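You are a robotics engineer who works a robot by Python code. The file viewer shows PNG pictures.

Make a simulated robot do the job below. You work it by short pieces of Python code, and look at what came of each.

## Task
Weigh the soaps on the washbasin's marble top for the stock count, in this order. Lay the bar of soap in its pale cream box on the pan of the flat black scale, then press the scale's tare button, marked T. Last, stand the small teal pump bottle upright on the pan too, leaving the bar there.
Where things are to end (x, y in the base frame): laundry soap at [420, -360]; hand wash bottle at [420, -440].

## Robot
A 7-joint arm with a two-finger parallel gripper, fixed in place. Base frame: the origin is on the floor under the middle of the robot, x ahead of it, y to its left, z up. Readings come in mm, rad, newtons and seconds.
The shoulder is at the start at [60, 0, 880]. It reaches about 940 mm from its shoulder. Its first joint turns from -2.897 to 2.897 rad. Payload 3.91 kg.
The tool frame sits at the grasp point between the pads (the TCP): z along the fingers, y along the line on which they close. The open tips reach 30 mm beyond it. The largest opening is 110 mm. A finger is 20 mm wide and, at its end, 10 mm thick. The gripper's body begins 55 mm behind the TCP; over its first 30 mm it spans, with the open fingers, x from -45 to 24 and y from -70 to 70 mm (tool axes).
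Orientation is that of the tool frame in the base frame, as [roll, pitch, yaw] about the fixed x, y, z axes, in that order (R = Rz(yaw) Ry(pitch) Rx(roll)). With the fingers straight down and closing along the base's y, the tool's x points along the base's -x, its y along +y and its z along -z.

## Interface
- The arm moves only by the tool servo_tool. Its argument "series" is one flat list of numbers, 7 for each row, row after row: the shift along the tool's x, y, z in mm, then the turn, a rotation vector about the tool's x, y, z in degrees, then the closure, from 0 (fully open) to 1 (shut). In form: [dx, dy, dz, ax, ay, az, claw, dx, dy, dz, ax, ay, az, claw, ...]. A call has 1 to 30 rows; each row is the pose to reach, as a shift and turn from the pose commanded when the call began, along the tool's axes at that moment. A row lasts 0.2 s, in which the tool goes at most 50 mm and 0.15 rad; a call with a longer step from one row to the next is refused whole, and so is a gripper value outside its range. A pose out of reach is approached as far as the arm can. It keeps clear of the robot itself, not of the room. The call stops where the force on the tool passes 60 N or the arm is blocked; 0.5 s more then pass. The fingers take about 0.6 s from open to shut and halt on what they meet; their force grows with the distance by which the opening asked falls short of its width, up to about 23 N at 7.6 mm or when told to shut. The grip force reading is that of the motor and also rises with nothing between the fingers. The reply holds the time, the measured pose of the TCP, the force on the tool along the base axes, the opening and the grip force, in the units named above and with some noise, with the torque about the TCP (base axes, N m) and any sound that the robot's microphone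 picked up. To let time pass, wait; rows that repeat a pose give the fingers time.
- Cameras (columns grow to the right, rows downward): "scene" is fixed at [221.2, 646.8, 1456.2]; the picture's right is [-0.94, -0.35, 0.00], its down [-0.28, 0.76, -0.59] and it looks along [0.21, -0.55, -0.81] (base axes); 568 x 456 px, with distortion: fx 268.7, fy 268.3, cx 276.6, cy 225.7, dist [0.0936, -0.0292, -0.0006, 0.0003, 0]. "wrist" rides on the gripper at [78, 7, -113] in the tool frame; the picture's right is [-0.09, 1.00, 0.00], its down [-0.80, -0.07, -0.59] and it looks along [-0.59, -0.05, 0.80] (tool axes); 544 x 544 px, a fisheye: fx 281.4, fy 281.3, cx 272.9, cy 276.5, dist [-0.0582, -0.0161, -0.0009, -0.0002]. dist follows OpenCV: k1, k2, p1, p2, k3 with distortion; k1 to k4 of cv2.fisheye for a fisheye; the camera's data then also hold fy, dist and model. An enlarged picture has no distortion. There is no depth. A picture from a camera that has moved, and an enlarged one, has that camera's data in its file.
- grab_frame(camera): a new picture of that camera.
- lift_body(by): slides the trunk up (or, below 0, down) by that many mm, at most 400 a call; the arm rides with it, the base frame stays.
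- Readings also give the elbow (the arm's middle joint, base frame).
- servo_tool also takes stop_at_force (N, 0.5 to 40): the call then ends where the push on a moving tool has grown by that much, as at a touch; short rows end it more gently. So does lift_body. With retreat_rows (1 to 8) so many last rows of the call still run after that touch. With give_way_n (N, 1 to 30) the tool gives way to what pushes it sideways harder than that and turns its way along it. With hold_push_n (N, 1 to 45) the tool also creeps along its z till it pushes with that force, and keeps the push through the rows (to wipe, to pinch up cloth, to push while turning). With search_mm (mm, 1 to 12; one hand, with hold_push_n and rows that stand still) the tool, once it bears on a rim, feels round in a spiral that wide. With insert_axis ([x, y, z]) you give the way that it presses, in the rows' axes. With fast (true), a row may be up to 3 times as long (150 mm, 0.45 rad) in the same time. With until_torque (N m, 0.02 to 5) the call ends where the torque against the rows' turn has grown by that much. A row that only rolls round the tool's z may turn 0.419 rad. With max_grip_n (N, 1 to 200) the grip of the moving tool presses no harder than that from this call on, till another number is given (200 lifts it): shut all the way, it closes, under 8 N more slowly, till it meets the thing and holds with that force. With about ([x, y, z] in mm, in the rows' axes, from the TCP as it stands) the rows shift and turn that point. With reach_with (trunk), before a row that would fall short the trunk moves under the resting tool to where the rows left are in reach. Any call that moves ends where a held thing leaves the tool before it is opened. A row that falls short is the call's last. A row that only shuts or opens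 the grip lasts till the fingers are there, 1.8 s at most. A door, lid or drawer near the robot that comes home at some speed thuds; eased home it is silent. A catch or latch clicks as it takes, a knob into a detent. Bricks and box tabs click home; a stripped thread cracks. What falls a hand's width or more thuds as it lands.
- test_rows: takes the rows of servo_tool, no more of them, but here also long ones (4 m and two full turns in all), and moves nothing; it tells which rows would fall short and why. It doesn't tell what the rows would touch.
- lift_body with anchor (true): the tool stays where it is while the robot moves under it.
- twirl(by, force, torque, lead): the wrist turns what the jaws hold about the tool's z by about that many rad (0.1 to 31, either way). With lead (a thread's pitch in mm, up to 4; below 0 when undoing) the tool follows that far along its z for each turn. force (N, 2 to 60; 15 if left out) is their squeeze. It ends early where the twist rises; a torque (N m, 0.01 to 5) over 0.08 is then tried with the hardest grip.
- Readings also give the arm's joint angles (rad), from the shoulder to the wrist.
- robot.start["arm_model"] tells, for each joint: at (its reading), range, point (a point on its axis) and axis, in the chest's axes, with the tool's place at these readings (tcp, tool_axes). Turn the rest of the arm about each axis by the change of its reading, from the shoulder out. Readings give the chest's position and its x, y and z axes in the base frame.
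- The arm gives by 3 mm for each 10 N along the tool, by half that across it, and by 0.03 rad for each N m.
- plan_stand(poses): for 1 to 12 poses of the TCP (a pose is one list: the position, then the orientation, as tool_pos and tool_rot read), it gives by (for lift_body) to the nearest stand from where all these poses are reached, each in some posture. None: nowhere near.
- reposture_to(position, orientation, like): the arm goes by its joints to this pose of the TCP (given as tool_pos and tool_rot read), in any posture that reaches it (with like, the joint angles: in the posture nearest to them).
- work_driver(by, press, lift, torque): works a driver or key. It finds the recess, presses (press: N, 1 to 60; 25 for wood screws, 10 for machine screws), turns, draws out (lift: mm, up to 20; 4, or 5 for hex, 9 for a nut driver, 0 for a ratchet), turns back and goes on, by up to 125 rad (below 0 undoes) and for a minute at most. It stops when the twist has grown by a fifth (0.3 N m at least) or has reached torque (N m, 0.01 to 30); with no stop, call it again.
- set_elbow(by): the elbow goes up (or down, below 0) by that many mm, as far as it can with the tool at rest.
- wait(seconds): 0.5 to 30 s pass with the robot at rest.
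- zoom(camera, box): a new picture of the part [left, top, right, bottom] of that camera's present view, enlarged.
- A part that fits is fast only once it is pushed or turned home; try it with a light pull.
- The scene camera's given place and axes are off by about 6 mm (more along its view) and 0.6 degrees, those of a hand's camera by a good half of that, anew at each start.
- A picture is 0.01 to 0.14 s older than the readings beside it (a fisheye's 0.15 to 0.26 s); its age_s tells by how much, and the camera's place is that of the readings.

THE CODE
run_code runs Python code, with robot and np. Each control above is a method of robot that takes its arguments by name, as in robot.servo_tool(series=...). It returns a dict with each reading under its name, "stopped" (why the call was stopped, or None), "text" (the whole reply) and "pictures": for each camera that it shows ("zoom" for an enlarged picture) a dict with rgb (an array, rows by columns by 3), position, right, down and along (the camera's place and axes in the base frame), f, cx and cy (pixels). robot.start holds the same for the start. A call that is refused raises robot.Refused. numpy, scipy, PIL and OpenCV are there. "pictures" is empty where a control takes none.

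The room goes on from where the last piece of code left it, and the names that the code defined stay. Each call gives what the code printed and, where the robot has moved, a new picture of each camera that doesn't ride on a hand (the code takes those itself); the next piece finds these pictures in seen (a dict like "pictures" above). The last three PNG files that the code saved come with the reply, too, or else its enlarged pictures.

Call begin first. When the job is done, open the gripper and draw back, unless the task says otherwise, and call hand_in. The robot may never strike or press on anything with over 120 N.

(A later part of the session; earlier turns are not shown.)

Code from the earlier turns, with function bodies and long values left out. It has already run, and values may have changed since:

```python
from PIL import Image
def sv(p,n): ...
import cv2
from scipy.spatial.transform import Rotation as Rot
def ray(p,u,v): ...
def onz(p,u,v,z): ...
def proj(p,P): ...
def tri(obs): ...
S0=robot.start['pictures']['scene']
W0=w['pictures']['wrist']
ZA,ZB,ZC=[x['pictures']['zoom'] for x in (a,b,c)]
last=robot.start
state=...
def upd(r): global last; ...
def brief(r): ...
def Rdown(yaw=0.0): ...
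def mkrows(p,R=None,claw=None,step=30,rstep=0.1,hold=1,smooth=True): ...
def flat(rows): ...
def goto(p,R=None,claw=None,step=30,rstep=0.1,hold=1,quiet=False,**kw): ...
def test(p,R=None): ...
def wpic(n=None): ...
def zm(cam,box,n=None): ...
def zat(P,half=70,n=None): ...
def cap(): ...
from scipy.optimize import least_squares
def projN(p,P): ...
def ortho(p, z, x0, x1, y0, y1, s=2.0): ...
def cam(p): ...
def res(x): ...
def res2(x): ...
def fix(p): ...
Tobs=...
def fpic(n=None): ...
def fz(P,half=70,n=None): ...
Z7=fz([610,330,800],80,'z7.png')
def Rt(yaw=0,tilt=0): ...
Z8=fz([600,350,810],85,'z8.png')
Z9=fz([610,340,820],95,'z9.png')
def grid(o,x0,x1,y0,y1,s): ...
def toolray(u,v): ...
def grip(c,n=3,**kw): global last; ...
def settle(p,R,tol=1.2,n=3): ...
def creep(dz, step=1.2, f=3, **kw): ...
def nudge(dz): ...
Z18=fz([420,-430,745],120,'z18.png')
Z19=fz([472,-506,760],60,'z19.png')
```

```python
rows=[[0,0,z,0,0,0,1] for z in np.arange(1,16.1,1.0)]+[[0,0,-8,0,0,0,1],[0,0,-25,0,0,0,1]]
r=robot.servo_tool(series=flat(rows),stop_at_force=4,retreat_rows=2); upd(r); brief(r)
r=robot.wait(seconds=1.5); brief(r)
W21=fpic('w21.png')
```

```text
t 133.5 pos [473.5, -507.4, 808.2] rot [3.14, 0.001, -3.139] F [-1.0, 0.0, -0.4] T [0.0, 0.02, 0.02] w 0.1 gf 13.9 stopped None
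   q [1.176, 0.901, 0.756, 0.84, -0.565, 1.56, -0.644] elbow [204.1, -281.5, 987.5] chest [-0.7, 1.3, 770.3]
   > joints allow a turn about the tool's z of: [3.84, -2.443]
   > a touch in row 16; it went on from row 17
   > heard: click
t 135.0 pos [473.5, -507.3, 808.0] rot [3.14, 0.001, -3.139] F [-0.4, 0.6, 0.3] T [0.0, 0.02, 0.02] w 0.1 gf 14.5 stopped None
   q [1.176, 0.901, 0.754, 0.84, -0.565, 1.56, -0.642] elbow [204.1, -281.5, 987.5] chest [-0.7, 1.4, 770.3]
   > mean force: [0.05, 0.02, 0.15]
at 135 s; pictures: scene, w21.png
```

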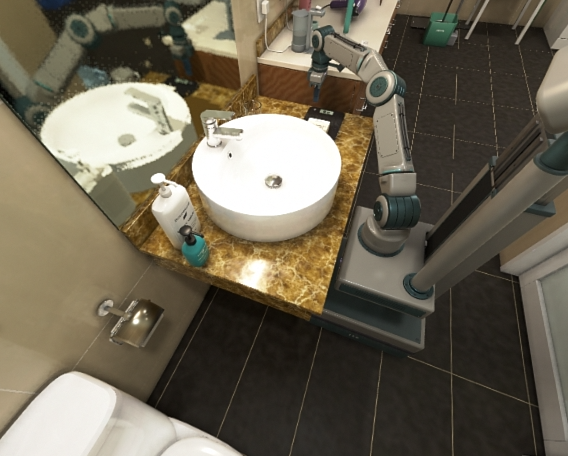

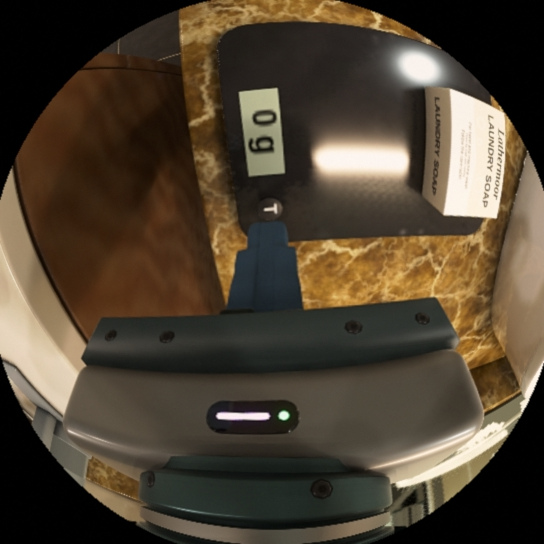

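```python
r=goto([430,-420,960],Rdown(0),claw=0.0,step=30)
r=goto([400,-60,980],Rdown(0),step=40)
r=goto([380,300,980],Rdown(0),step=40)
# bottle profile on planes through its axis
def plane(p,o,ex,ey,w,h,s=3):
    A,B=np.meshgrid(np.arange(-w,w,1/s),np.arange(h,-10,-1/s))
    P=np.array(o,float)+A[...,None]*np.array(ex,float)+B[...,None]*np.array(ey,float)
    u,v=projN(p,P); im=cv2.remap(p['rgb'],u.astype(np.float32),v.astype(np.float32),cv2.INTER_CUBIC)
    for b_ in range(0,h,20):
        y=int((h-b_)*s); cv2.line(im,(0,y),(im.shape[1],y),(255,255,0),1); cv2.putText(im,str(b_),(2,y-2),0,0.4,(255,0,0),1)
    for a_ in range(-60,61,20):
        x=int((a_+w)*s); cv2.line(im,(x,0),(x,im.shape[0]),(255,255,0),1); cv2.putText(im,str(a_),(x+2,12),0,0.4,(255,0,0),1)
    return im
o=[593.7,351.2,719]
Image.fromarray(np.hstack([plane(Z8,o,[0,1,0],[0,0,1],70,180),plane(Z9,o,[1,0,0],[0,0,1],70,180),plane(Z7,o,[0,1,0],[0,0,1],70,180)])).save('o.png')
print('white pump',tri([(ZA,156,100),(W0,535,355)]),'nozzle',tri([(ZA,218,124),(W0,524,370)]))
```

```text
t 137.6 pos [428.9, -417.6, 961.8] rot [3.14, 0.003, -3.139] F [-0.1, -0.8, -0.1] T [0.02, -0.01, 0.0] w 109.3 gf 0.1 stopped None
   q [1.265, 0.592, 0.843, 0.96, -0.436, 1.742, -0.595] elbow [156.7, -214.1, 1071.1] chest [-0.6, 1.4, 770.5]
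   > joints allow a turn about the tool's z of: [3.84, -2.618]
t 140.3 pos [400.1, -59.6, 977.9] rot [-3.137, 0.0, -3.139] F [0.0, -0.2, -0.3] T [0.02, -0.01, 0.01] w 109.3 gf 0.1 stopped None
   q [1.372, -0.244, 0.969, 1.709, 0.197, 1.569, -0.417] elbow [76.9, 73.5, 1143.7] chest [-0.7, 1.5, 770.2]
   > joints allow a turn about the tool's z of: [4.189, -2.793]
t 143.1 pos [382.4, 301.5, 975.3] rot [-3.135, 0.0, -3.141] F [-0.1, -0.1, -1.1] T [-0.01, 0.0, 0.01] w 109.3 gf 0.0 stopped None
   q [1.379, -0.641, 1.421, 1.421, 0.642, 1.778, 0.162] elbow [54.6, 222.7, 1078.3] chest [-0.7, 1.7, 769.7]
   > joints allow a turn about the tool's z of: [2.967, -3.665]
white pump (array([657. , 297.2, 980.6]), [5.1, 5.1]) nozzle (array([647.2, 270.7, 969.4]), [23.5, 23.5])
at 143 s; pictures: scene, o.png
```

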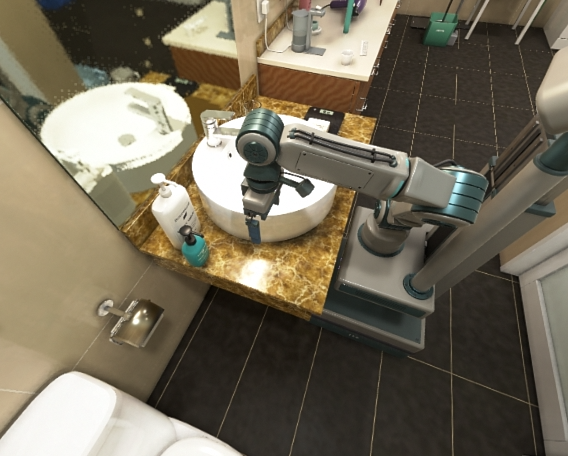

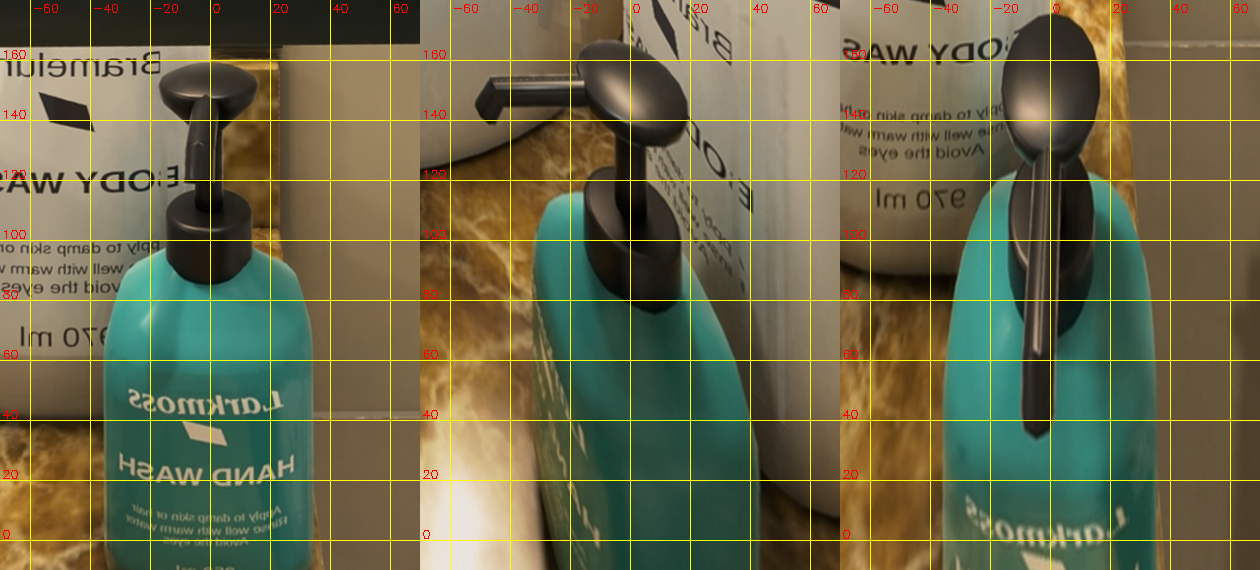

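```python
AM=robot.start['arm_model']
def fk(q,chest):
    pts=[np.array(p,float) for p in AM['point']]+[np.array(AM['tcp'],float)]
    ax=[np.array(a,float) for a in AM['axis']]; Rr=np.array(AM['tool_axes'],float).T
    for i in range(7):
        R=Rot.from_rotvec(ax[i]/np.linalg.norm(ax[i])*(q[i]-AM['at'][i])).as_matrix()
        for j in range(i+1,8): pts[j]=pts[i]+R@(pts[j]-pts[i])
        for j in range(i+1,7): ax[j]=R@ax[j]
        Rr=R@Rr
    return np.array(pts)+np.array(chest),Rr
print(fk(last['joint angles'],last['chest position'])[0])
def ik(p,R,q0,chest):
    lo,hi=np.array(AM['range']).T
    def f(q):
        P,Rr=fk(q,chest); return np.concatenate([P[-1]-p,300*Rot.from_matrix(Rr.T@R).as_rotvec(),0.3*(q-q0)])
    s=least_squares(f,np.clip(q0,lo+.01,hi-.01),bounds=(lo,hi)); return s.x,np.abs(s.fun[:6]).max()
np.set_printoptions(precision=2,suppress=True)
for p,R in [([577,351,778],Rt(0,62)),([450,0,1000],Rt(-20,62)),([404,-440,796],Rt(0,62)),([406,-432,796],Rt(-30,62))]:
    q,e=ik(np.array(p),R,np.array([-np.arctan2(p[1],p[0]),0.2,0,2,0,0.6,0]),[0,0,770]); print(q,e,fk(q,[0,0,770])[0][[3,5]])
t=test([480,351,900],Rt(0,62))
```

```text
[[  59.3    1.7  609.8]
 [  59.3    1.7  769.8]
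 [  46.2   68.6  861.2]
 [  53.4  227.4 1077.7]
 [ 151.7  266.7 1130.5]
 [ 381.5  304.2 1179.9]
 [ 381.7  303.8 1109.9]
 [ 382.2  302.9  974.9]]
[-0.8   0.48  0.01  1.86 -1.71  0.7   2.2 ] 0.0020961466071089227 [[ 204.31  149.73 1090.34]
 [ 395.99  350.99  874.23]]
[ 0.61 -0.55  0.54  2.2  -0.15  0.38  0.48] 0.0006897265173315231 [[ -68.14  112.72 1111.68]
 [ 279.89   61.91 1096.21]]
[ 1.42  0.42  0.25  1.91  1.34  0.91 -2.16] 0.0014229595238927609 [[  98.38 -185.78 1101.5 ]
 [ 222.99 -439.99  892.23]]
[ 1.21  0.25  0.16  2.17 -1.04 -0.52  0.68] 0.0014243116909235856 [[ 112.12 -119.84 1128.89]
 [ 249.23 -341.5   892.21]]
every row is in reach
at 143 s; pictures: scene
```

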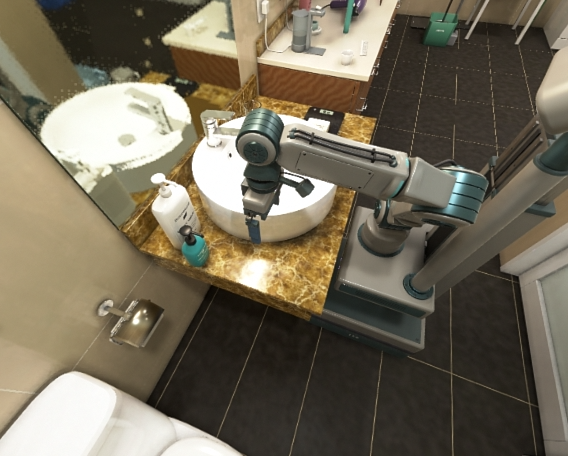

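```python
r=goto([480,351,900],Rt(0,62),rstep=0.1)
r=robot.wait(seconds=0.5); upd(r)
u,v=proj(S0,[420,351,900])
ZS=zm('scene',[u-60,v-48,u+60,v+48])
im=ZS['rgb'].copy()
def T2B(q): return state['p']+state['R']@np.array(q,float)
for q,col in [((78,7,-113),(255,0,0)),((0,0,0),(0,255,0)),((0,60,30),(0,255,0)),((0,-60,30),(0,255,0)),((-45,70,-55),(255,0,255)),((24,70,-55),(255,0,255)),((-45,70,-85),(255,0,255)),((24,70,-85),(255,0,255)),((-45,-70,-55),(255,255,0)),((-45,-70,-85),(255,255,0))]:
    cv2.circle(im,tuple(int(x) for x in proj(ZS,T2B(q))),3,col,-1)
Image.fromarray(im).resize((1136,906)).save('s.png')
W22=fpic('w22.png')
```

```text
t 146.0 pos [481.1, 350.1, 901.7] rot [3.131, 1.081, 3.13] F [0.3, -0.3, -0.4] T [-0.01, -0.02, 0.01] w 109.3 gf 0.1 stopped None
   q [1.162, -1.176, 1.241, 1.92, 1.148, 0.644, -0.068] elbow [-42.9, 332.6, 927.5] chest [-0.7, 1.6, 770.5]
   > joints allow a turn about the tool's z of: [3.142, 0.0]
at 147 s; pictures: scene, s.png, w22.png
```

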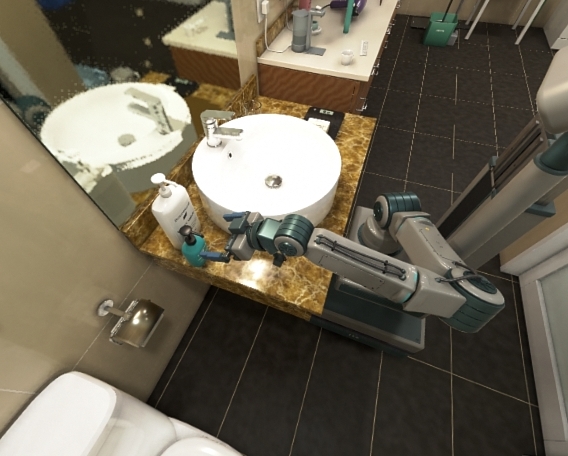

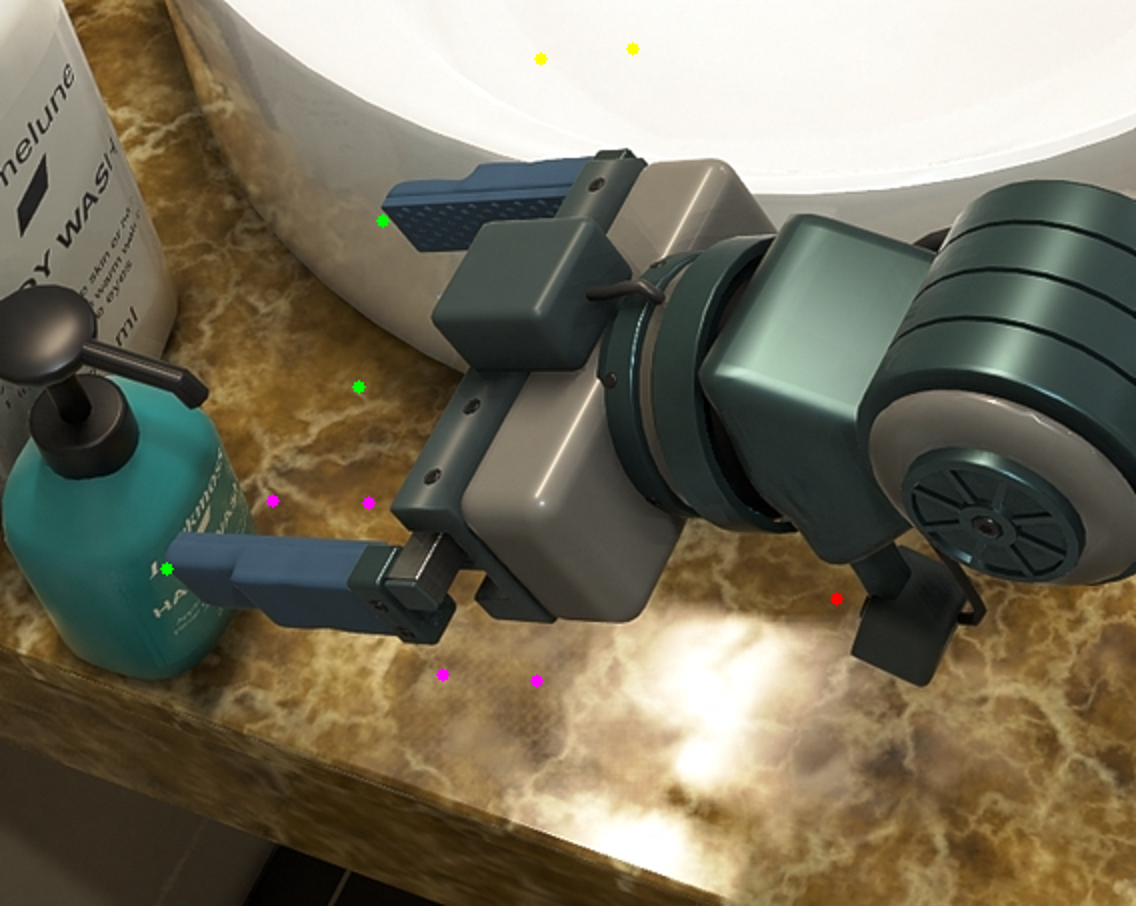

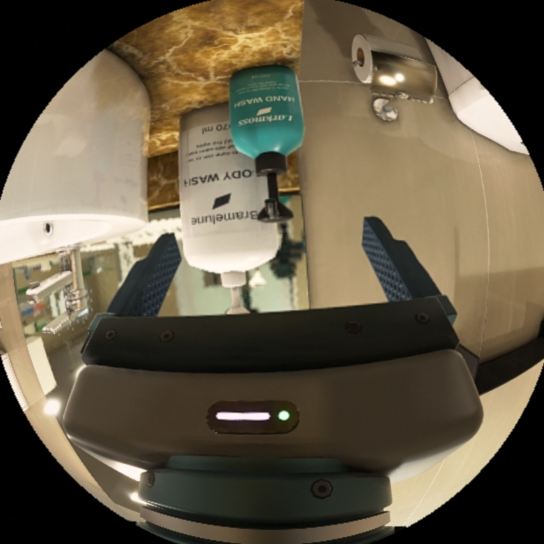

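```python
def backtool(u,v,yt):
    o,d=ray(ZS,u/2,v/2); o=state['R'].T@(o-state['p']); d=state['R'].T@d
    return o+d*(yt-o[1])/d[1]
np.set_printoptions(precision=1,suppress=True)
print('tip',backtool(168,545,60),backtool(190,602,60),backtool(390,195,-55),backtool(420,250,-55))
for yt in (20,28):
    print('cam',[backtool(*uv,yt) for uv in [(851,652),(925,686),(955,622),(868,598),(980,615)]])
for yt in (16,22):
    print('block',[backtool(*uv,yt) for uv in [(433,320),(540,320),(470,370),(585,370)]])
print('block far',[backtool(*uv,-16) for uv in [(484,224),(590,218)]])
print('nozzle',tri([(ZS,101,196),(Z9,143,290),(Z7,310,205)]))
```

```text
tip [-11.1  60.   19.1] [14.6 60.  34.2] [-15.  -55.   12.3] [  7.3 -55.   18.1]
cam [array([  82.,   20., -121.]), array([  95.6,   20. , -136.2]), array([  65.7,   20. , -160.2]), array([  57.3,   20. , -139.5]), array([  62.1,   20. , -168.9])]
cam [array([  69.2,   28. , -131.5]), array([  82.4,   28. , -146.3]), array([  53.4,   28. , -169.6]), array([  45.3,   28. , -149.5]), array([  49.9,   28. , -178.1])]
block [array([-43.4,  16. , -69.4]), array([ -42.4,   16. , -101.9]), array([-25.2,  16. , -67.7]), array([ -24.6,   16. , -103.2])]
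block [array([-50.2,  22. , -78.3]), array([ -49.2,   22. , -110. ]), array([-32.3,  22. , -76.6]), array([ -31.8,   22. , -111.4])]
block far [array([-41.6, -16. , -65.1]), array([-41.6, -16. , -98.6])]
nozzle (array([544.1, 348.3, 860.5]), [4.5, 2.1, 2.6])
at 147 s; pictures: none, as the robot has not moved
```

```python
r=robot.set_elbow(by=120); upd(r); brief(r)
Rb=Rt(0,63); zt=Rb[:,2]
Pg=np.array([593.7,351.0,767])-20*zt
print(Pg)
t=test(Pg-110*zt,Rb)
if 'every row is in reach' in t['text']:
    r=goto(Pg-110*zt,Rb,step=20)
    r=settle(Pg-110*zt,Rb)
    test(Pg,Rb)
W23=fpic('w23.png')
Z23=fz([594,351,790],100,'z23.png')
```

```text
t 147.5 pos [481.0, 350.1, 901.8] rot [3.129, 1.08, 3.131] F [-1.4, 0.3, -0.2] T [0.0, 0.01, 0.0] w 109.3 gf 0.0 stopped None
   q [1.162, -1.175, 1.241, 1.92, 1.147, 0.644, -0.068] elbow [-43.0, 334.1, 926.9] chest [-0.7, 1.7, 770.4]
   > out of reach, approached as far as the arm can: row 1
[575.9 351.  776.1]
every row is in reach
t 149.2 pos [478.4, 349.8, 823.8] rot [-3.139, 1.102, 3.141] F [-0.4, 0.3, -0.4] T [0.02, 0.0, 0.01] w 109.3 gf 0.0 stopped None
   q [1.175, -1.398, 1.286, 2.042, 1.464, 0.649, -0.201] elbow [-46.3, 360.4, 847.9] chest [-0.4, 0.9, 769.9]
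   > joints allow a turn about the tool's z of: [3.142, -0.349]
t 150.7 pos [478.5, 352.0, 825.9] rot [-3.139, 1.102, 3.141] F [-0.1, 0.3, 0.5] T [-0.02, -0.01, -0.03] w 109.3 gf 0.0 stopped None
   q [1.175, -1.396, 1.281, 2.037, 1.454, 0.653, -0.194] elbow [-51.9, 359.8, 849.3] chest [-0.4, 0.9, 769.8]
   > mean force: [0.17, 0.22, 0.35]
every row is in reach
at 152 s; pictures: scene, w23.png, z23.png
```

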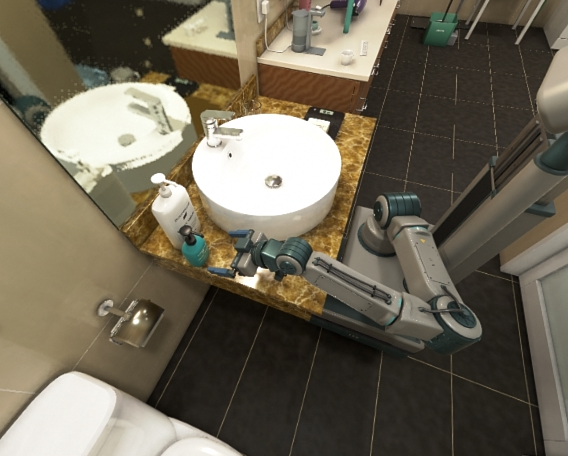

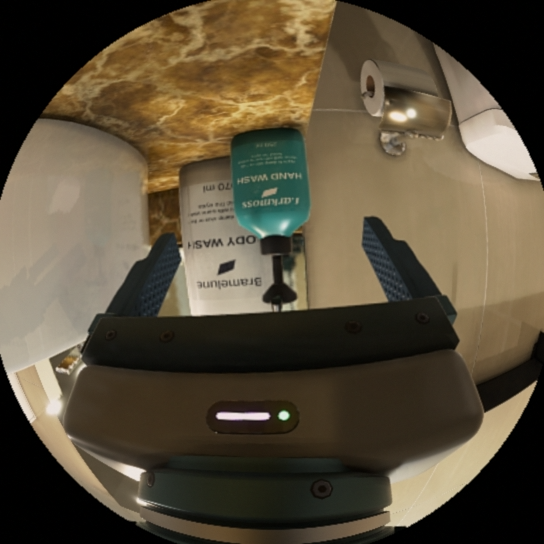

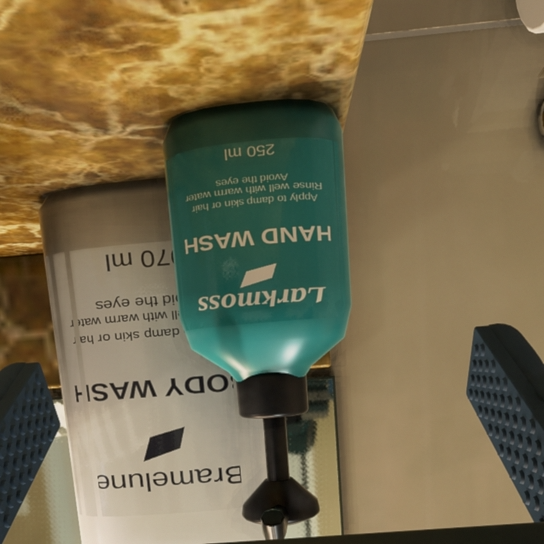

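```python
Image.fromarray(plane(Z23,[593.7,351.2,719],[0,1,0],[0,0,1],70,180)).save('o.png')
r=goto([440,345,920],Rt(0,50),step=25)
r=goto([380,280,1010],Rt(0,10),step=25)
q0=np.array(last['joint angles']); ch=last['chest position']
np.set_printoptions(precision=2,suppress=True)
q1,e=ik(np.array([380,280,1010]),Rt(0,10),np.array([-0.7,0.2,0,1.5,0,1.4,0.7]),ch); print(q1,e)
for s in np.linspace(0,1,9):
    P,_=fk(q0+(q1-q0)*s,ch); print(P[3].round(),P[5].round(),P[7].round())
```

```text
t 153.5 pos [439.1, 343.7, 921.0] rot [-3.137, 0.869, -3.139] F [0.4, 0.0, 0.6] T [-0.02, -0.01, -0.01] w 109.3 gf 0.0 stopped None
   q [1.169, -1.199, 1.084, 1.861, 1.108, 1.023, -0.075] elbow [-44.3, 334.2, 926.0] chest [-0.4, 0.9, 769.7]
   > joints allow a turn about the tool's z of: [3.142, 0.0]
t 155.8 pos [378.8, 278.1, 1010.6] rot [-3.136, 0.174, -3.139] F [-0.7, -0.5, 0.2] T [0.0, -0.01, -0.01] w 109.3 gf 0.0 stopped None
   q [1.321, -0.773, 1.124, 1.461, 0.745, 1.785, -0.005] elbow [29.5, 253.9, 1054.0] chest [-0.4, 1.0, 769.9]
   > joints allow a turn about the tool's z of: [3.142, -3.665]
[-0.74  0.04  0.03  1.46 -0.12  1.52  0.78] 5.868478992395552e-05
[  30.  255. 1053.] [ 343.  280. 1211.] [ 379.  279. 1010.]
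[ -20.  209. 1080.] [ 280.  260. 1258.] [ 332.  270. 1060.]
[ -48.  153. 1103.] [ 242.  225. 1290.] [ 303.  248. 1095.]
[ -52.   98. 1122.] [ 233.  188. 1307.] [ 294.  222. 1114.]
[ -37.   51. 1136.] [ 248.  163. 1311.] [ 304.  203. 1118.]
[  -7.   19. 1146.] [ 277.  158. 1301.] [ 325.  199. 1106.]
[  31.    6. 1151.] [ 310.  177. 1280.] [ 350.  211. 1082.]
[  68.   13. 1152.] [ 336.  219. 1250.] [ 370.  239. 1048.]
[  97.   37. 1148.] [ 344.  280. 1212.] [ 380.  280. 1010.]
at 156 s; pictures: scene, o.png
```

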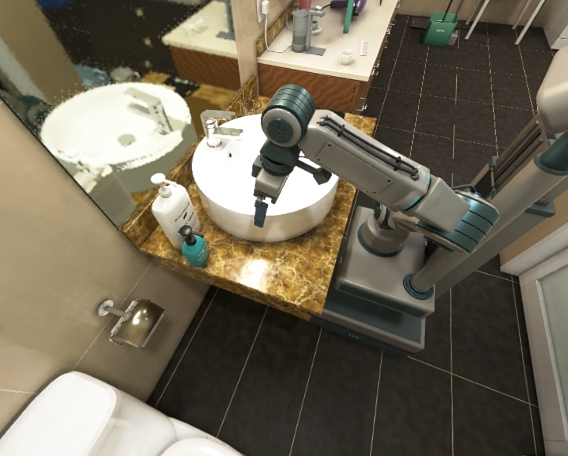

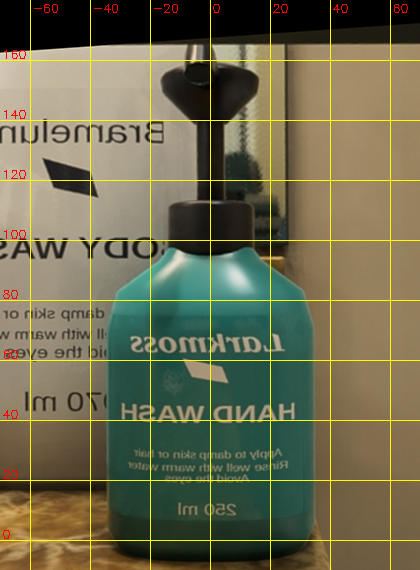

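```python
r=goto([400,-80,1020],Rt(0,0),step=35)
q0=np.array(last['joint angles']); ch=last['chest position']
q1,e=ik(np.array([420,-80,1020]),Rt(0,0),np.array([0.2,0.1,0,1.5,0,1.5,-0.2]),ch); print(q1,e)
for s in np.linspace(0,1,9):
    P,_=fk(q0+(q1-q0)*s,ch); print(P[3].round(),P[5].round(),P[7].round())
```

```text
t 158.7 pos [401.8, -80.1, 1022.4] rot [-3.139, -0.001, -3.141] F [-0.5, -0.7, -0.4] T [0.03, 0.05, -0.02] w 109.3 gf 0.0 stopped None
   q [1.585, -0.239, 1.084, 1.545, 0.209, 1.709, -0.485] elbow [94.5, 71.0, 1145.2] chest [0.3, -0.1, 770.0]
   > joints allow a turn about the tool's z of: [4.014, -2.618]
[ 0.21 -0.04 -0.01  1.5  -0.    1.67 -0.22] 3.8383015521503694e-05
[  95.   72. 1143.] [ 401.  -80. 1228.] [ 400.  -80. 1023.]
[  81.   63. 1146.] [ 390.  -79. 1237.] [ 395.  -79. 1032.]
[  71.   52. 1148.] [ 384.  -81. 1243.] [ 392.  -80. 1038.]
[  65.   40. 1150.] [ 381.  -84. 1246.] [ 391.  -82. 1041.]
[  63.   27. 1151.] [ 382.  -87. 1246.] [ 393.  -84. 1041.]
[  64.   16. 1152.] [ 387.  -89. 1243.] [ 397.  -85. 1038.]
[  68.    6. 1152.] [ 396.  -89. 1238.] [ 403.  -85. 1034.]
[  75.   -1. 1152.] [ 407.  -86. 1232.] [ 411.  -84. 1027.]
[  84.   -6. 1151.] [ 420.  -80. 1225.] [ 420.  -80. 1020.]
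at 159 s; pictures: scene
```

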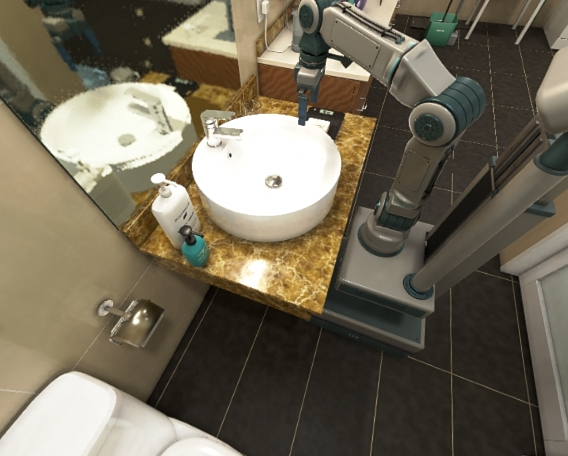

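```python
q1,e=ik(np.array([440,-80,1020]),Rt(0,0),np.array([-0.2,0.1,-0.4,1.5,0,1.5,-0.2]),ch); print(q1,e)
r=robot.reposture_to(position=[440,-80,1020],orientation=[float(x) for x in Rot.from_matrix(Rt(0,0)).as_euler('xyz')],like=[float(x) for x in q1]); upd(r); brief(r)
if not r['stopped']:
    r=goto([450,320,1000],Rt(0,20),step=35)
    t=test([490,351,890],Rb)
    if 'every row is in reach' in t['text']:
        r=goto([490,351,890],Rb,step=25)
```

```text
[-0.19  0.02 -0.41  1.45  0.01  1.68 -0.21] 6.191276872868912e-05
t 162.9 pos [439.7, -79.5, 1019.7] rot [3.137, -0.002, 3.141] F [-0.7, -0.1, 0.6] T [-0.02, 0.01, -0.01] w 109.3 gf 0.0 stopped None
   q [0.316, 0.017, 0.11, 1.443, 0.002, 1.681, -0.208] elbow [103.4, -7.6, 1151.1] chest [0.3, -0.1, 770.3]
t 166.1 pos [450.7, 321.1, 998.0] rot [-3.136, 0.355, -3.141] F [-0.4, 0.5, -0.1] T [0.01, -0.02, 0.01] w 109.3 gf 0.1 stopped None
   q [-0.302, 0.208, 0.606, 1.351, -0.398, 1.4, 0.909] elbow [157.5, 49.8, 1132.6] chest [0.4, -0.0, 770.3]
   > joints allow a turn about the tool's z of: [2.094, -4.363]
every row is in reach
t 168.4 pos [490.6, 349.0, 888.3] rot [-3.14, 1.1, -3.135] F [-0.3, -0.7, -0.1] T [-0.01, -0.01, -0.02] w 109.3 gf 0.0 stopped None
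   q [-0.527, 0.218, 0.487, 1.936, -1.491, 0.92, 1.932] elbow [149.1, 76.1, 1134.4] chest [0.3, 0.1, 770.3]
   > joints allow a turn about the tool's z of: [1.047, -4.887]
at 168 s; pictures: scene
```

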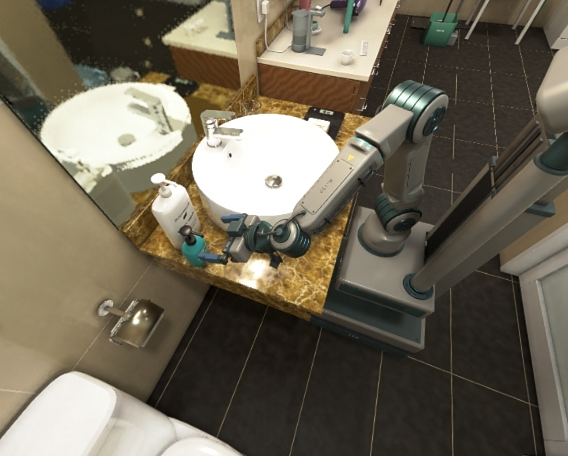

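```python
r=goto(Pg-110*zt,Rb,step=20)
r=settle(Pg-110*zt,Rb)
t=test(Pg,Rb)
r=goto(Pg-40*zt,Rb,step=10,stop_at_force=3)
r=settle(Pg-40*zt,Rb)
W24=fpic('w24.png')
Image.fromarray(plane(W24,[593.7,351.2,719],[0,1,0],[0,0,1],70,180)).save('o.png')
u,v=proj(S0,[540,351,810])
ZS2=zm('scene',[u-48,v-38,u+48,v+38]); Image.fromarray(ZS2['rgb']).resize((1136,906)).save('s.png')
```

```text
t 170.0 pos [477.0, 352.7, 825.4] rot [3.141, 1.101, 3.141] F [-0.7, 0.3, -0.4] T [0.0, 0.01, 0.03] w 109.3 gf 0.1 stopped None
   q [-0.574, 0.302, 0.476, 2.035, -1.632, 0.967, 2.159] elbow [171.1, 93.7, 1124.2] chest [0.3, -0.0, 770.3]
   > joints allow a turn about the tool's z of: [0.873, -5.061]
t 172.5 pos [478.2, 350.9, 827.1] rot [3.141, 1.101, 3.139] F [0.1, 0.0, 0.5] T [0.02, -0.01, 0.02] w 109.3 gf 0.0 stopped None
   q [-0.571, 0.298, 0.476, 2.037, -1.63, 0.963, 2.155] elbow [171.0, 91.9, 1121.8] chest [0.3, -0.0, 770.3]
   > mean force: [-0.14, 0.04, -0.18]
every row is in reach
t 175.8 pos [539.9, 351.4, 793.5] rot [-3.14, 1.101, 3.141] F [0.4, 0.2, 0.2] T [0.0, -0.03, -0.02] w 109.3 gf 0.0 stopped None
   q [-0.506, 0.44, 0.45, 1.943, -1.761, 0.922, 2.189] elbow [221.6, 108.7, 1100.2] chest [-0.7, -0.1, 770.2]
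   > joints allow a turn about the tool's z of: [0.873, -5.061]
t 176.4 pos [539.9, 351.4, 793.4] rot [3.141, 1.101, 3.139] F [0.1, 0.1, -0.4] T [0.05, -0.01, 0.04] w 109.3 gf 0.1 stopped None
   q [-0.506, 0.44, 0.45, 1.943, -1.763, 0.92, 2.19] elbow [221.6, 108.7, 1100.2] chest [-0.7, -0.1, 770.2]
   > mean force: [0.29, 0.04, 0.38]
at 177 s; pictures: scene, w24.png, o.png, s.png
```

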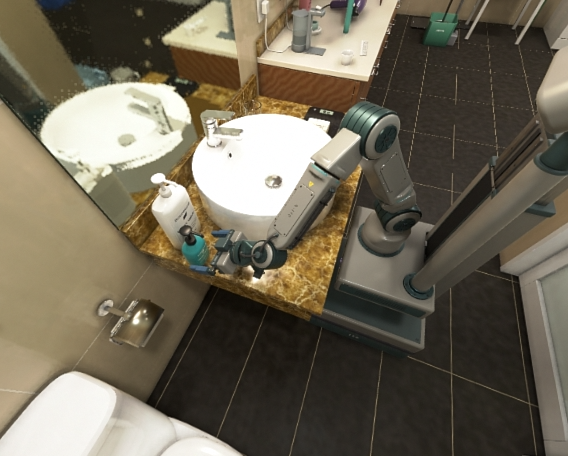

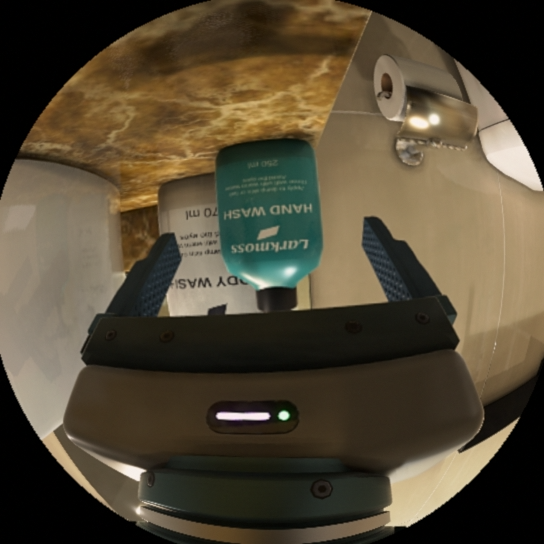

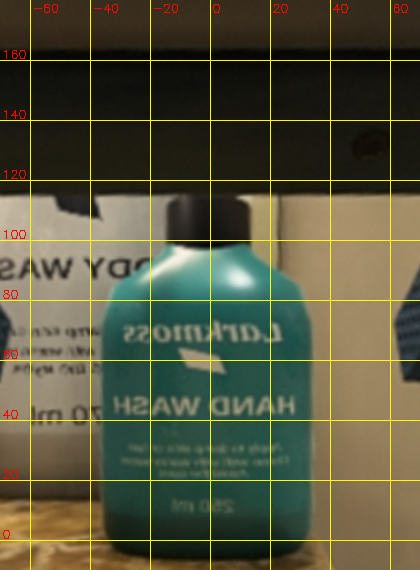

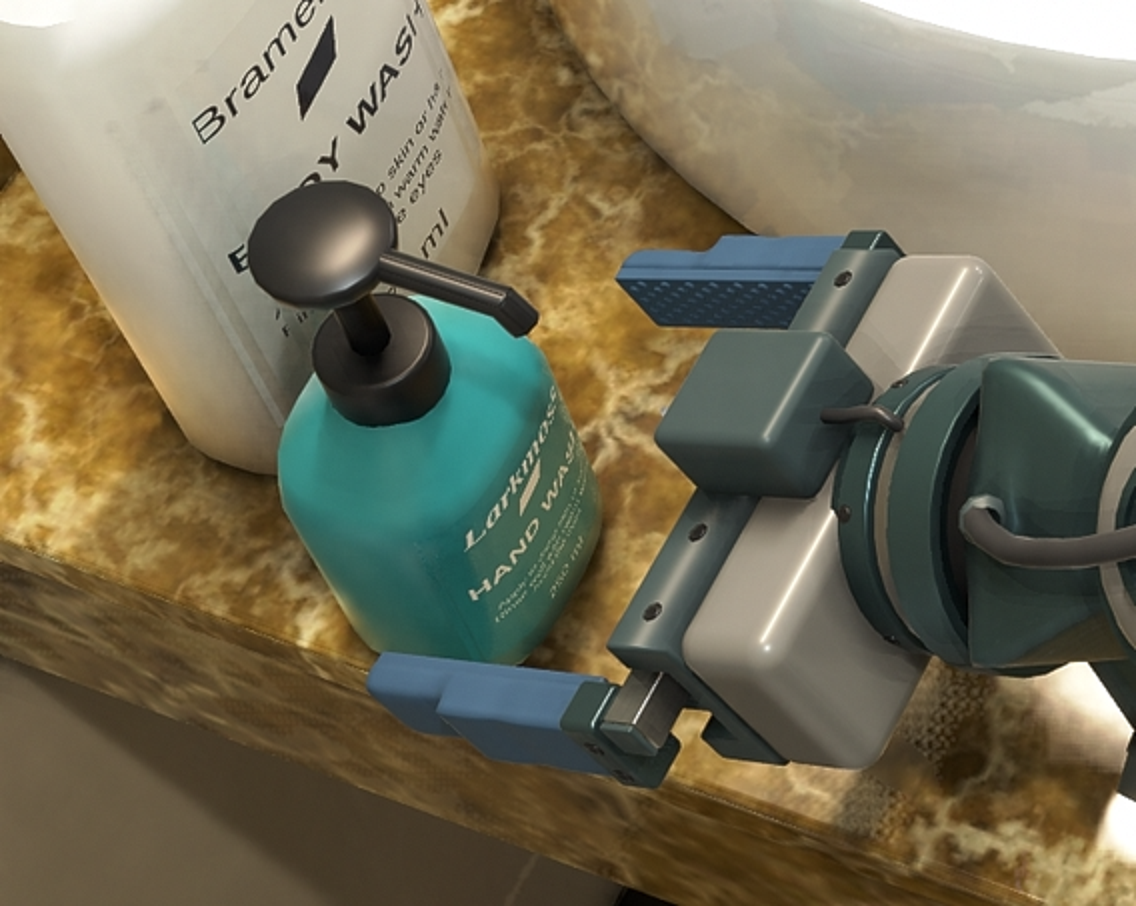

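```python
Pg2=Pg+3*zt+np.array([0,-0.3,0])
r=goto(Pg2,Rb,step=4,stop_at_force=2.5)
r=robot.wait(seconds=1); brief(r)
W25=fpic('w25.png')
ZS3=zm('scene',[u-48,v-38,u+48,v+38]); Image.fromarray(ZS3['rgb']).resize((1136,906)).save('s.png')
```

```text
t 179.8 pos [577.1, 350.4, 775.6] rot [-3.134, 1.096, -3.132] F [0.8, 0.1, 0.1] T [-0.03, 0.01, 0.04] w 109.3 gf 0.1 stopped None
   q [-0.48, 0.517, 0.419, 1.871, -1.82, 0.878, 2.185] elbow [244.3, 114.3, 1083.0] chest [-0.6, -0.1, 770.2]
   > joints allow a turn about the tool's z of: [0.873, -5.236]
t 180.8 pos [576.9, 350.5, 775.6] rot [-3.134, 1.096, -3.132] F [-0.3, 0.0, 0.9] T [0.03, 0.01, 0.0] w 109.3 gf 0.0 stopped None
   q [-0.48, 0.517, 0.419, 1.871, -1.82, 0.878, 2.185] elbow [244.3, 114.3, 1083.0] chest [-0.7, -0.1, 770.2]
   > mean force: [0.41, -0.17, -0.04]
at 181 s; pictures: scene, w25.png, s.png
```

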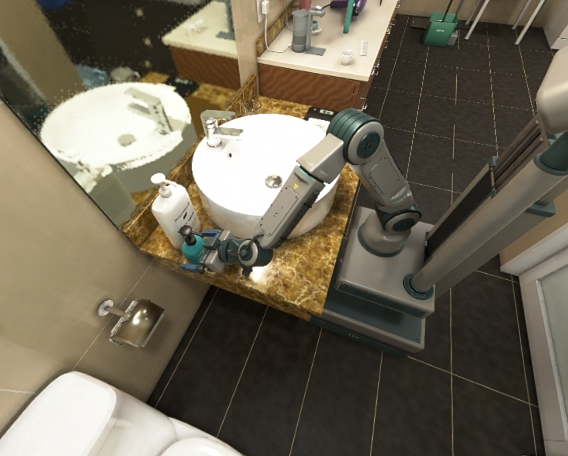

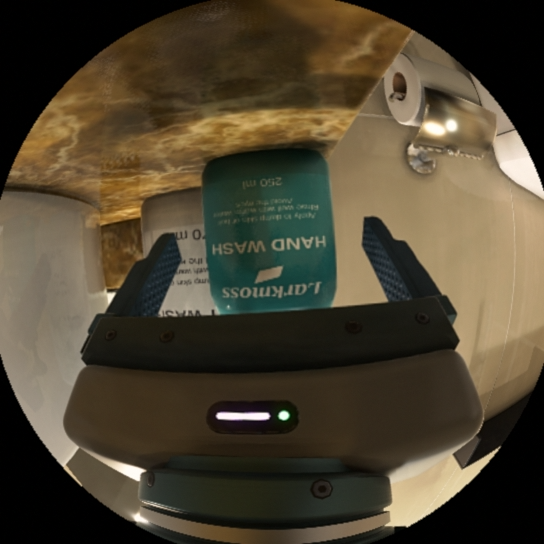

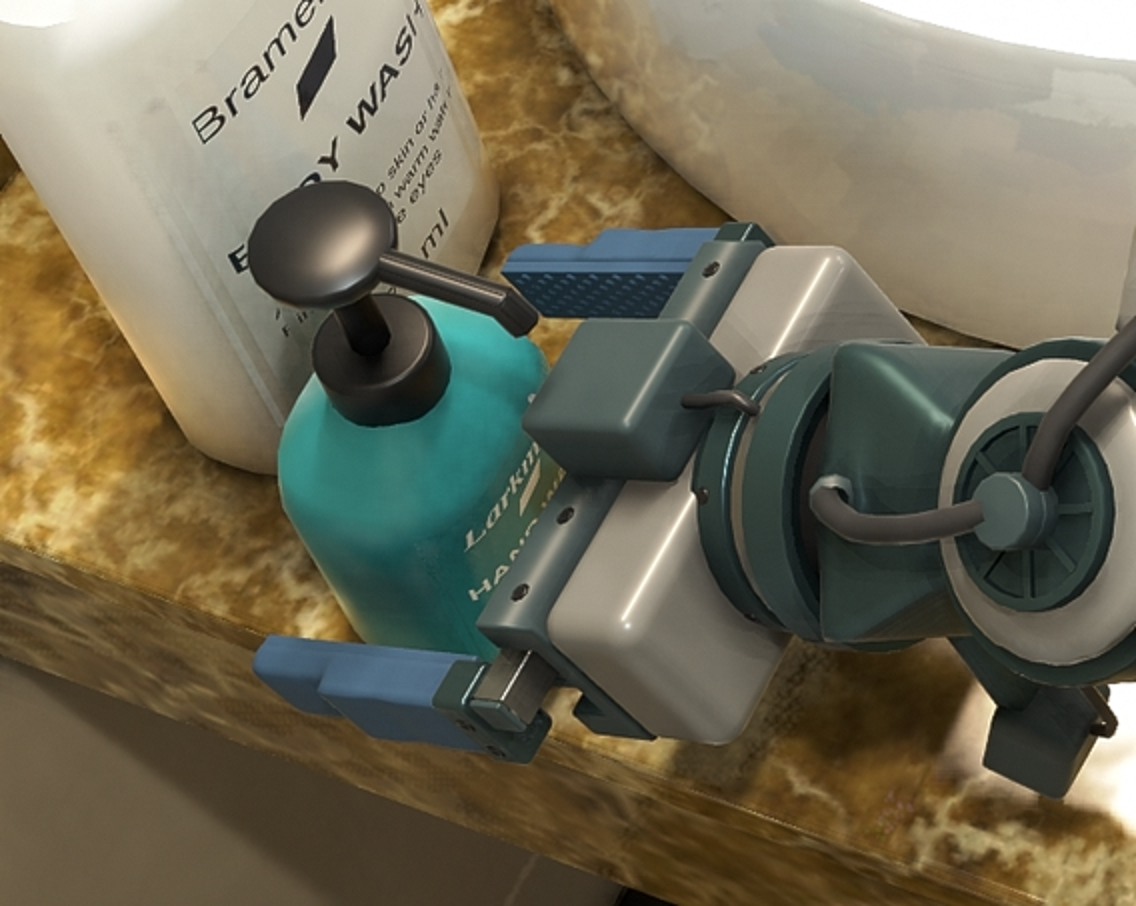

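```python
rows=[[0,0,0,0,0,0,c] for c in (0.1,0.2,0.27,0.31,0.34,0.37,0.40,0.44)]
r=robot.servo_tool(series=flat(rows),max_grip_n=20); brief(r)
r=grip(1.0,4)
Gp=np.array(r['tool_pos']); GR=Rot.from_euler('xyz',r['tool_rot']).as_matrix()
W26=fpic('w26.png')
if 60<r['grip_width']<75:
    r=goto(state['p']+[0,0,15],Rb,step=5)
    r=robot.wait(seconds=1); brief(r)
    W27=fpic('w27.png')
    ZS3=zm('scene',[u-48,v-38,u+48,v+38]); Image.fromarray(ZS3['rgb']).resize((1136,906)).save('s.png')
```

```text
t 184.0 pos [577.4, 350.5, 775.5] rot [-3.132, 1.096, -3.13] F [-0.5, 2.3, 0.8] T [-0.02, 0.0, 0.05] w 65.3 gf 11.3 stopped None
   q [-0.478, 0.517, 0.419, 1.871, -1.822, 0.876, 2.183] elbow [244.3, 114.3, 1083.0] chest [-0.7, 0.0, 770.2]
   > mean force: [-0.13, 0.44, 0.17]
   > joints allow a turn about the tool's z of: [0.873, -5.236]
t 185.0 pos [579.0, 350.1, 775.1] rot [-3.132, 1.096, -3.13] F [-0.6, 2.1, 0.1] T [-0.02, 0.0, 0.04] w 64.9 gf 17.9 stopped None
   q [-0.476, 0.517, 0.419, 1.871, -1.824, 0.874, 2.185] elbow [244.3, 114.3, 1083.0] chest [-0.7, 0.0, 770.2]
   > mean force: [-0.51, 0.91, 0.52]
   > joints allow a turn about the tool's z of: [0.873, -5.236]
t 187.8 pos [577.0, 351.1, 789.6] rot [-3.132, 1.094, -3.13] F [-0.7, 0.1, -3.0] T [0.0, 0.03, 0.02] w 64.9 gf 18.1 stopped None
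   q [-0.475, 0.494, 0.424, 1.857, -1.782, 0.866, 2.138] elbow [241.5, 109.2, 1087.9] chest [-0.6, 0.1, 770.2]
   > joints allow a turn about the tool's z of: [0.873, -5.061]
t 188.8 pos [577.2, 350.9, 789.6] rot [-3.132, 1.094, -3.13] F [0.2, -0.1, -3.2] T [0.02, 0.05, -0.01] w 64.9 gf 17.9 stopped None
   q [-0.475, 0.494, 0.424, 1.857, -1.782, 0.866, 2.138] elbow [241.5, 109.2, 1087.9] chest [-0.5, 0.0, 770.2]
   > mean force: [0.41, 0.22, -2.7]
at 189 s; pictures: scene, w26.png, w27.png, s.png
```

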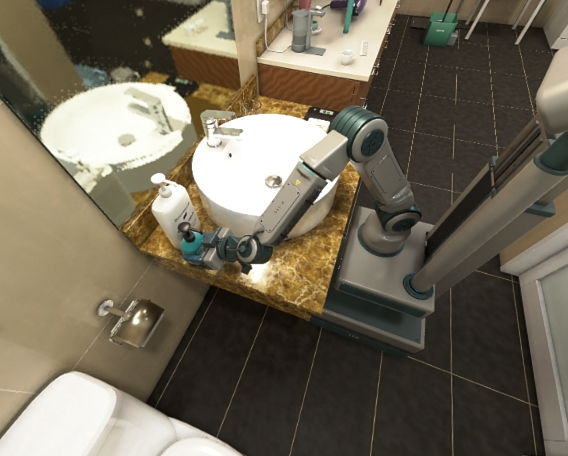

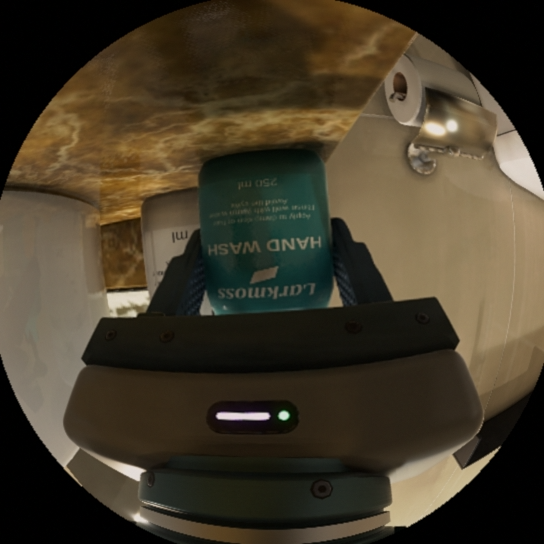

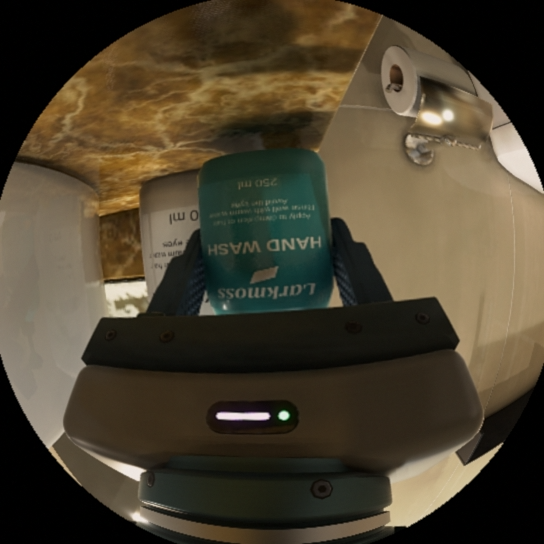

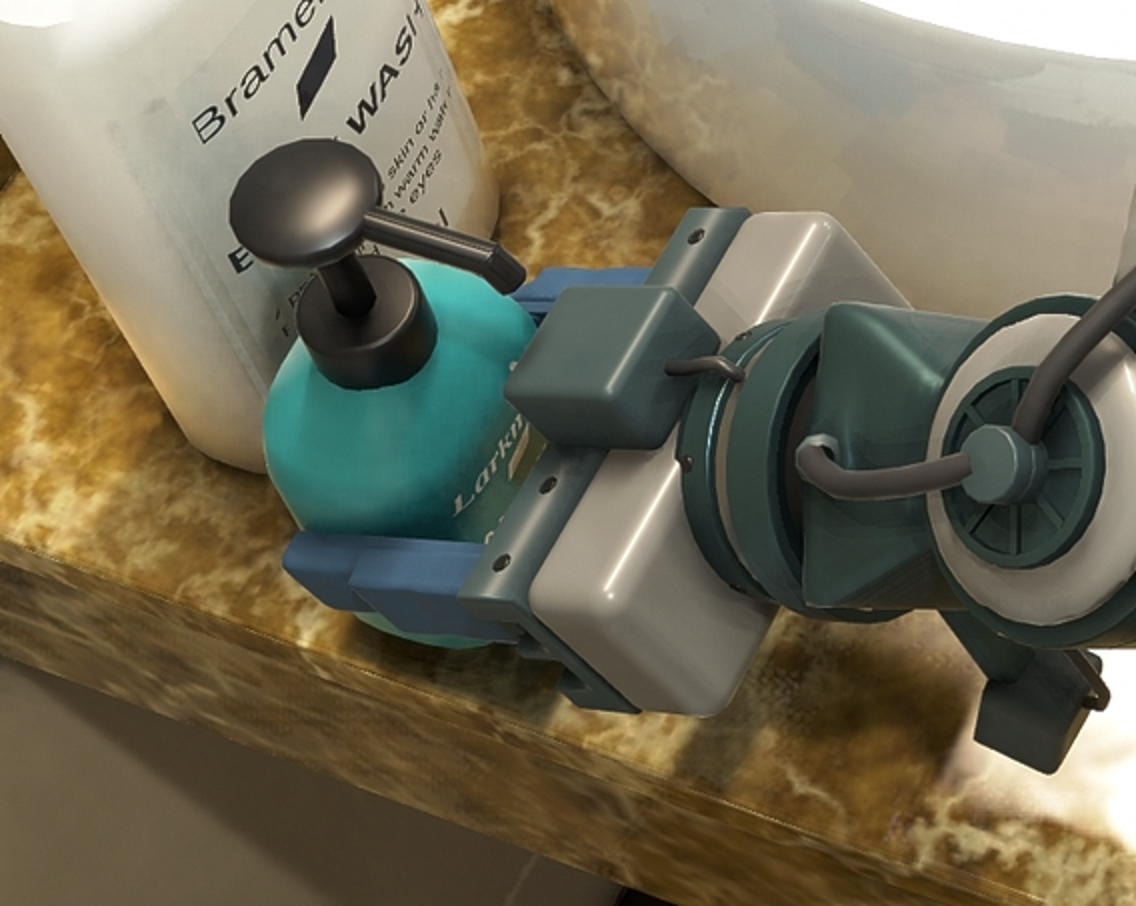

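```python
r=goto([520,351,860],Rb,step=18)
r=goto([480,330,1000],Rb,step=22)
q=np.array(last['joint angles']); ch=last['chest position']
WP=[([480,330,1000],0),([470,170,1010],10),([480,0,1010],0),([460,-220,1010],-12),([404,-440,980],0),([404,-440,795],0)]
for (p0,h0),(p1,h1) in zip(WP[:-1],WP[1:]):
    for s in np.linspace(0.1,1,10):
        q,e=ik(np.array(p0)*(1-s)+np.array(p1)*s,Rt(h0*(1-s)+h1*s,63),q,ch)
        if round(s*10)%5==0: print(q,round(e,2),fk(q,ch)[0][3].round())
W28=fpic('w28.png')
```

```text
t 191.3 pos [518.9, 351.9, 860.8] rot [-3.132, 1.094, -3.13] F [0.5, -0.1, -3.6] T [0.03, 0.05, -0.01] w 64.9 gf 18.0 stopped None
   q [-0.496, 0.304, 0.483, 1.909, -1.576, 0.901, 1.984] elbow [180.4, 87.4, 1122.7] chest [-0.6, 0.0, 770.2]
   > joints allow a turn about the tool's z of: [0.873, -4.887]
t 193.4 pos [479.5, 331.2, 1001.0] rot [-3.132, 1.094, -3.13] F [0.4, 0.5, -2.3] T [0.01, 0.01, 0.02] w 64.9 gf 18.4 stopped None
   q [-0.454, 0.063, 0.518, 1.772, -1.196, 0.932, 1.538] elbow [105.4, 40.9, 1143.7] chest [-0.6, 0.0, 770.2]
   > joints allow a turn about the tool's z of: [1.396, -4.538]
[-0.37 -0.16  0.36  1.98 -1.06  0.62  1.35] 0.0 [  32.    4. 1151.]
[-0.46 -0.31  0.06  2.11 -0.83  0.4   0.97] 0.0 [ -15.  -34. 1143.]
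[-0.47 -0.39 -0.13  2.16 -0.78  0.37  0.82] 0.0 [ -35.  -54. 1136.]
[-0.51 -0.43 -0.34  2.17 -0.74  0.36  0.68] 0.0 [ -46.  -73. 1130.]
[-0.57 -0.51 -0.61  2.15 -0.73  0.37  0.49] 0.0 [ -63. -104. 1117.]
[-0.67 -0.57 -0.88  2.07 -0.73  0.39  0.34] 0.0 [ -68. -137. 1103.]
[-0.9  -0.88 -1.12  1.91 -0.75  0.58 -0.02] 0.0 [ -89. -244. 1024.]
[-1.05 -1.14 -1.18  1.62 -0.73  0.85 -0.38] 0.0 [ -79. -311.  943.]
[-1.01 -1.24 -1.29  1.8  -0.82  0.7  -0.4 ] 0.0 [-101. -320.  904.]
[-0.99 -1.33 -1.44  1.91 -0.93  0.55 -0.43] 0.0 [-112. -328.  864.]
at 194 s; pictures: scene, w28.png
```

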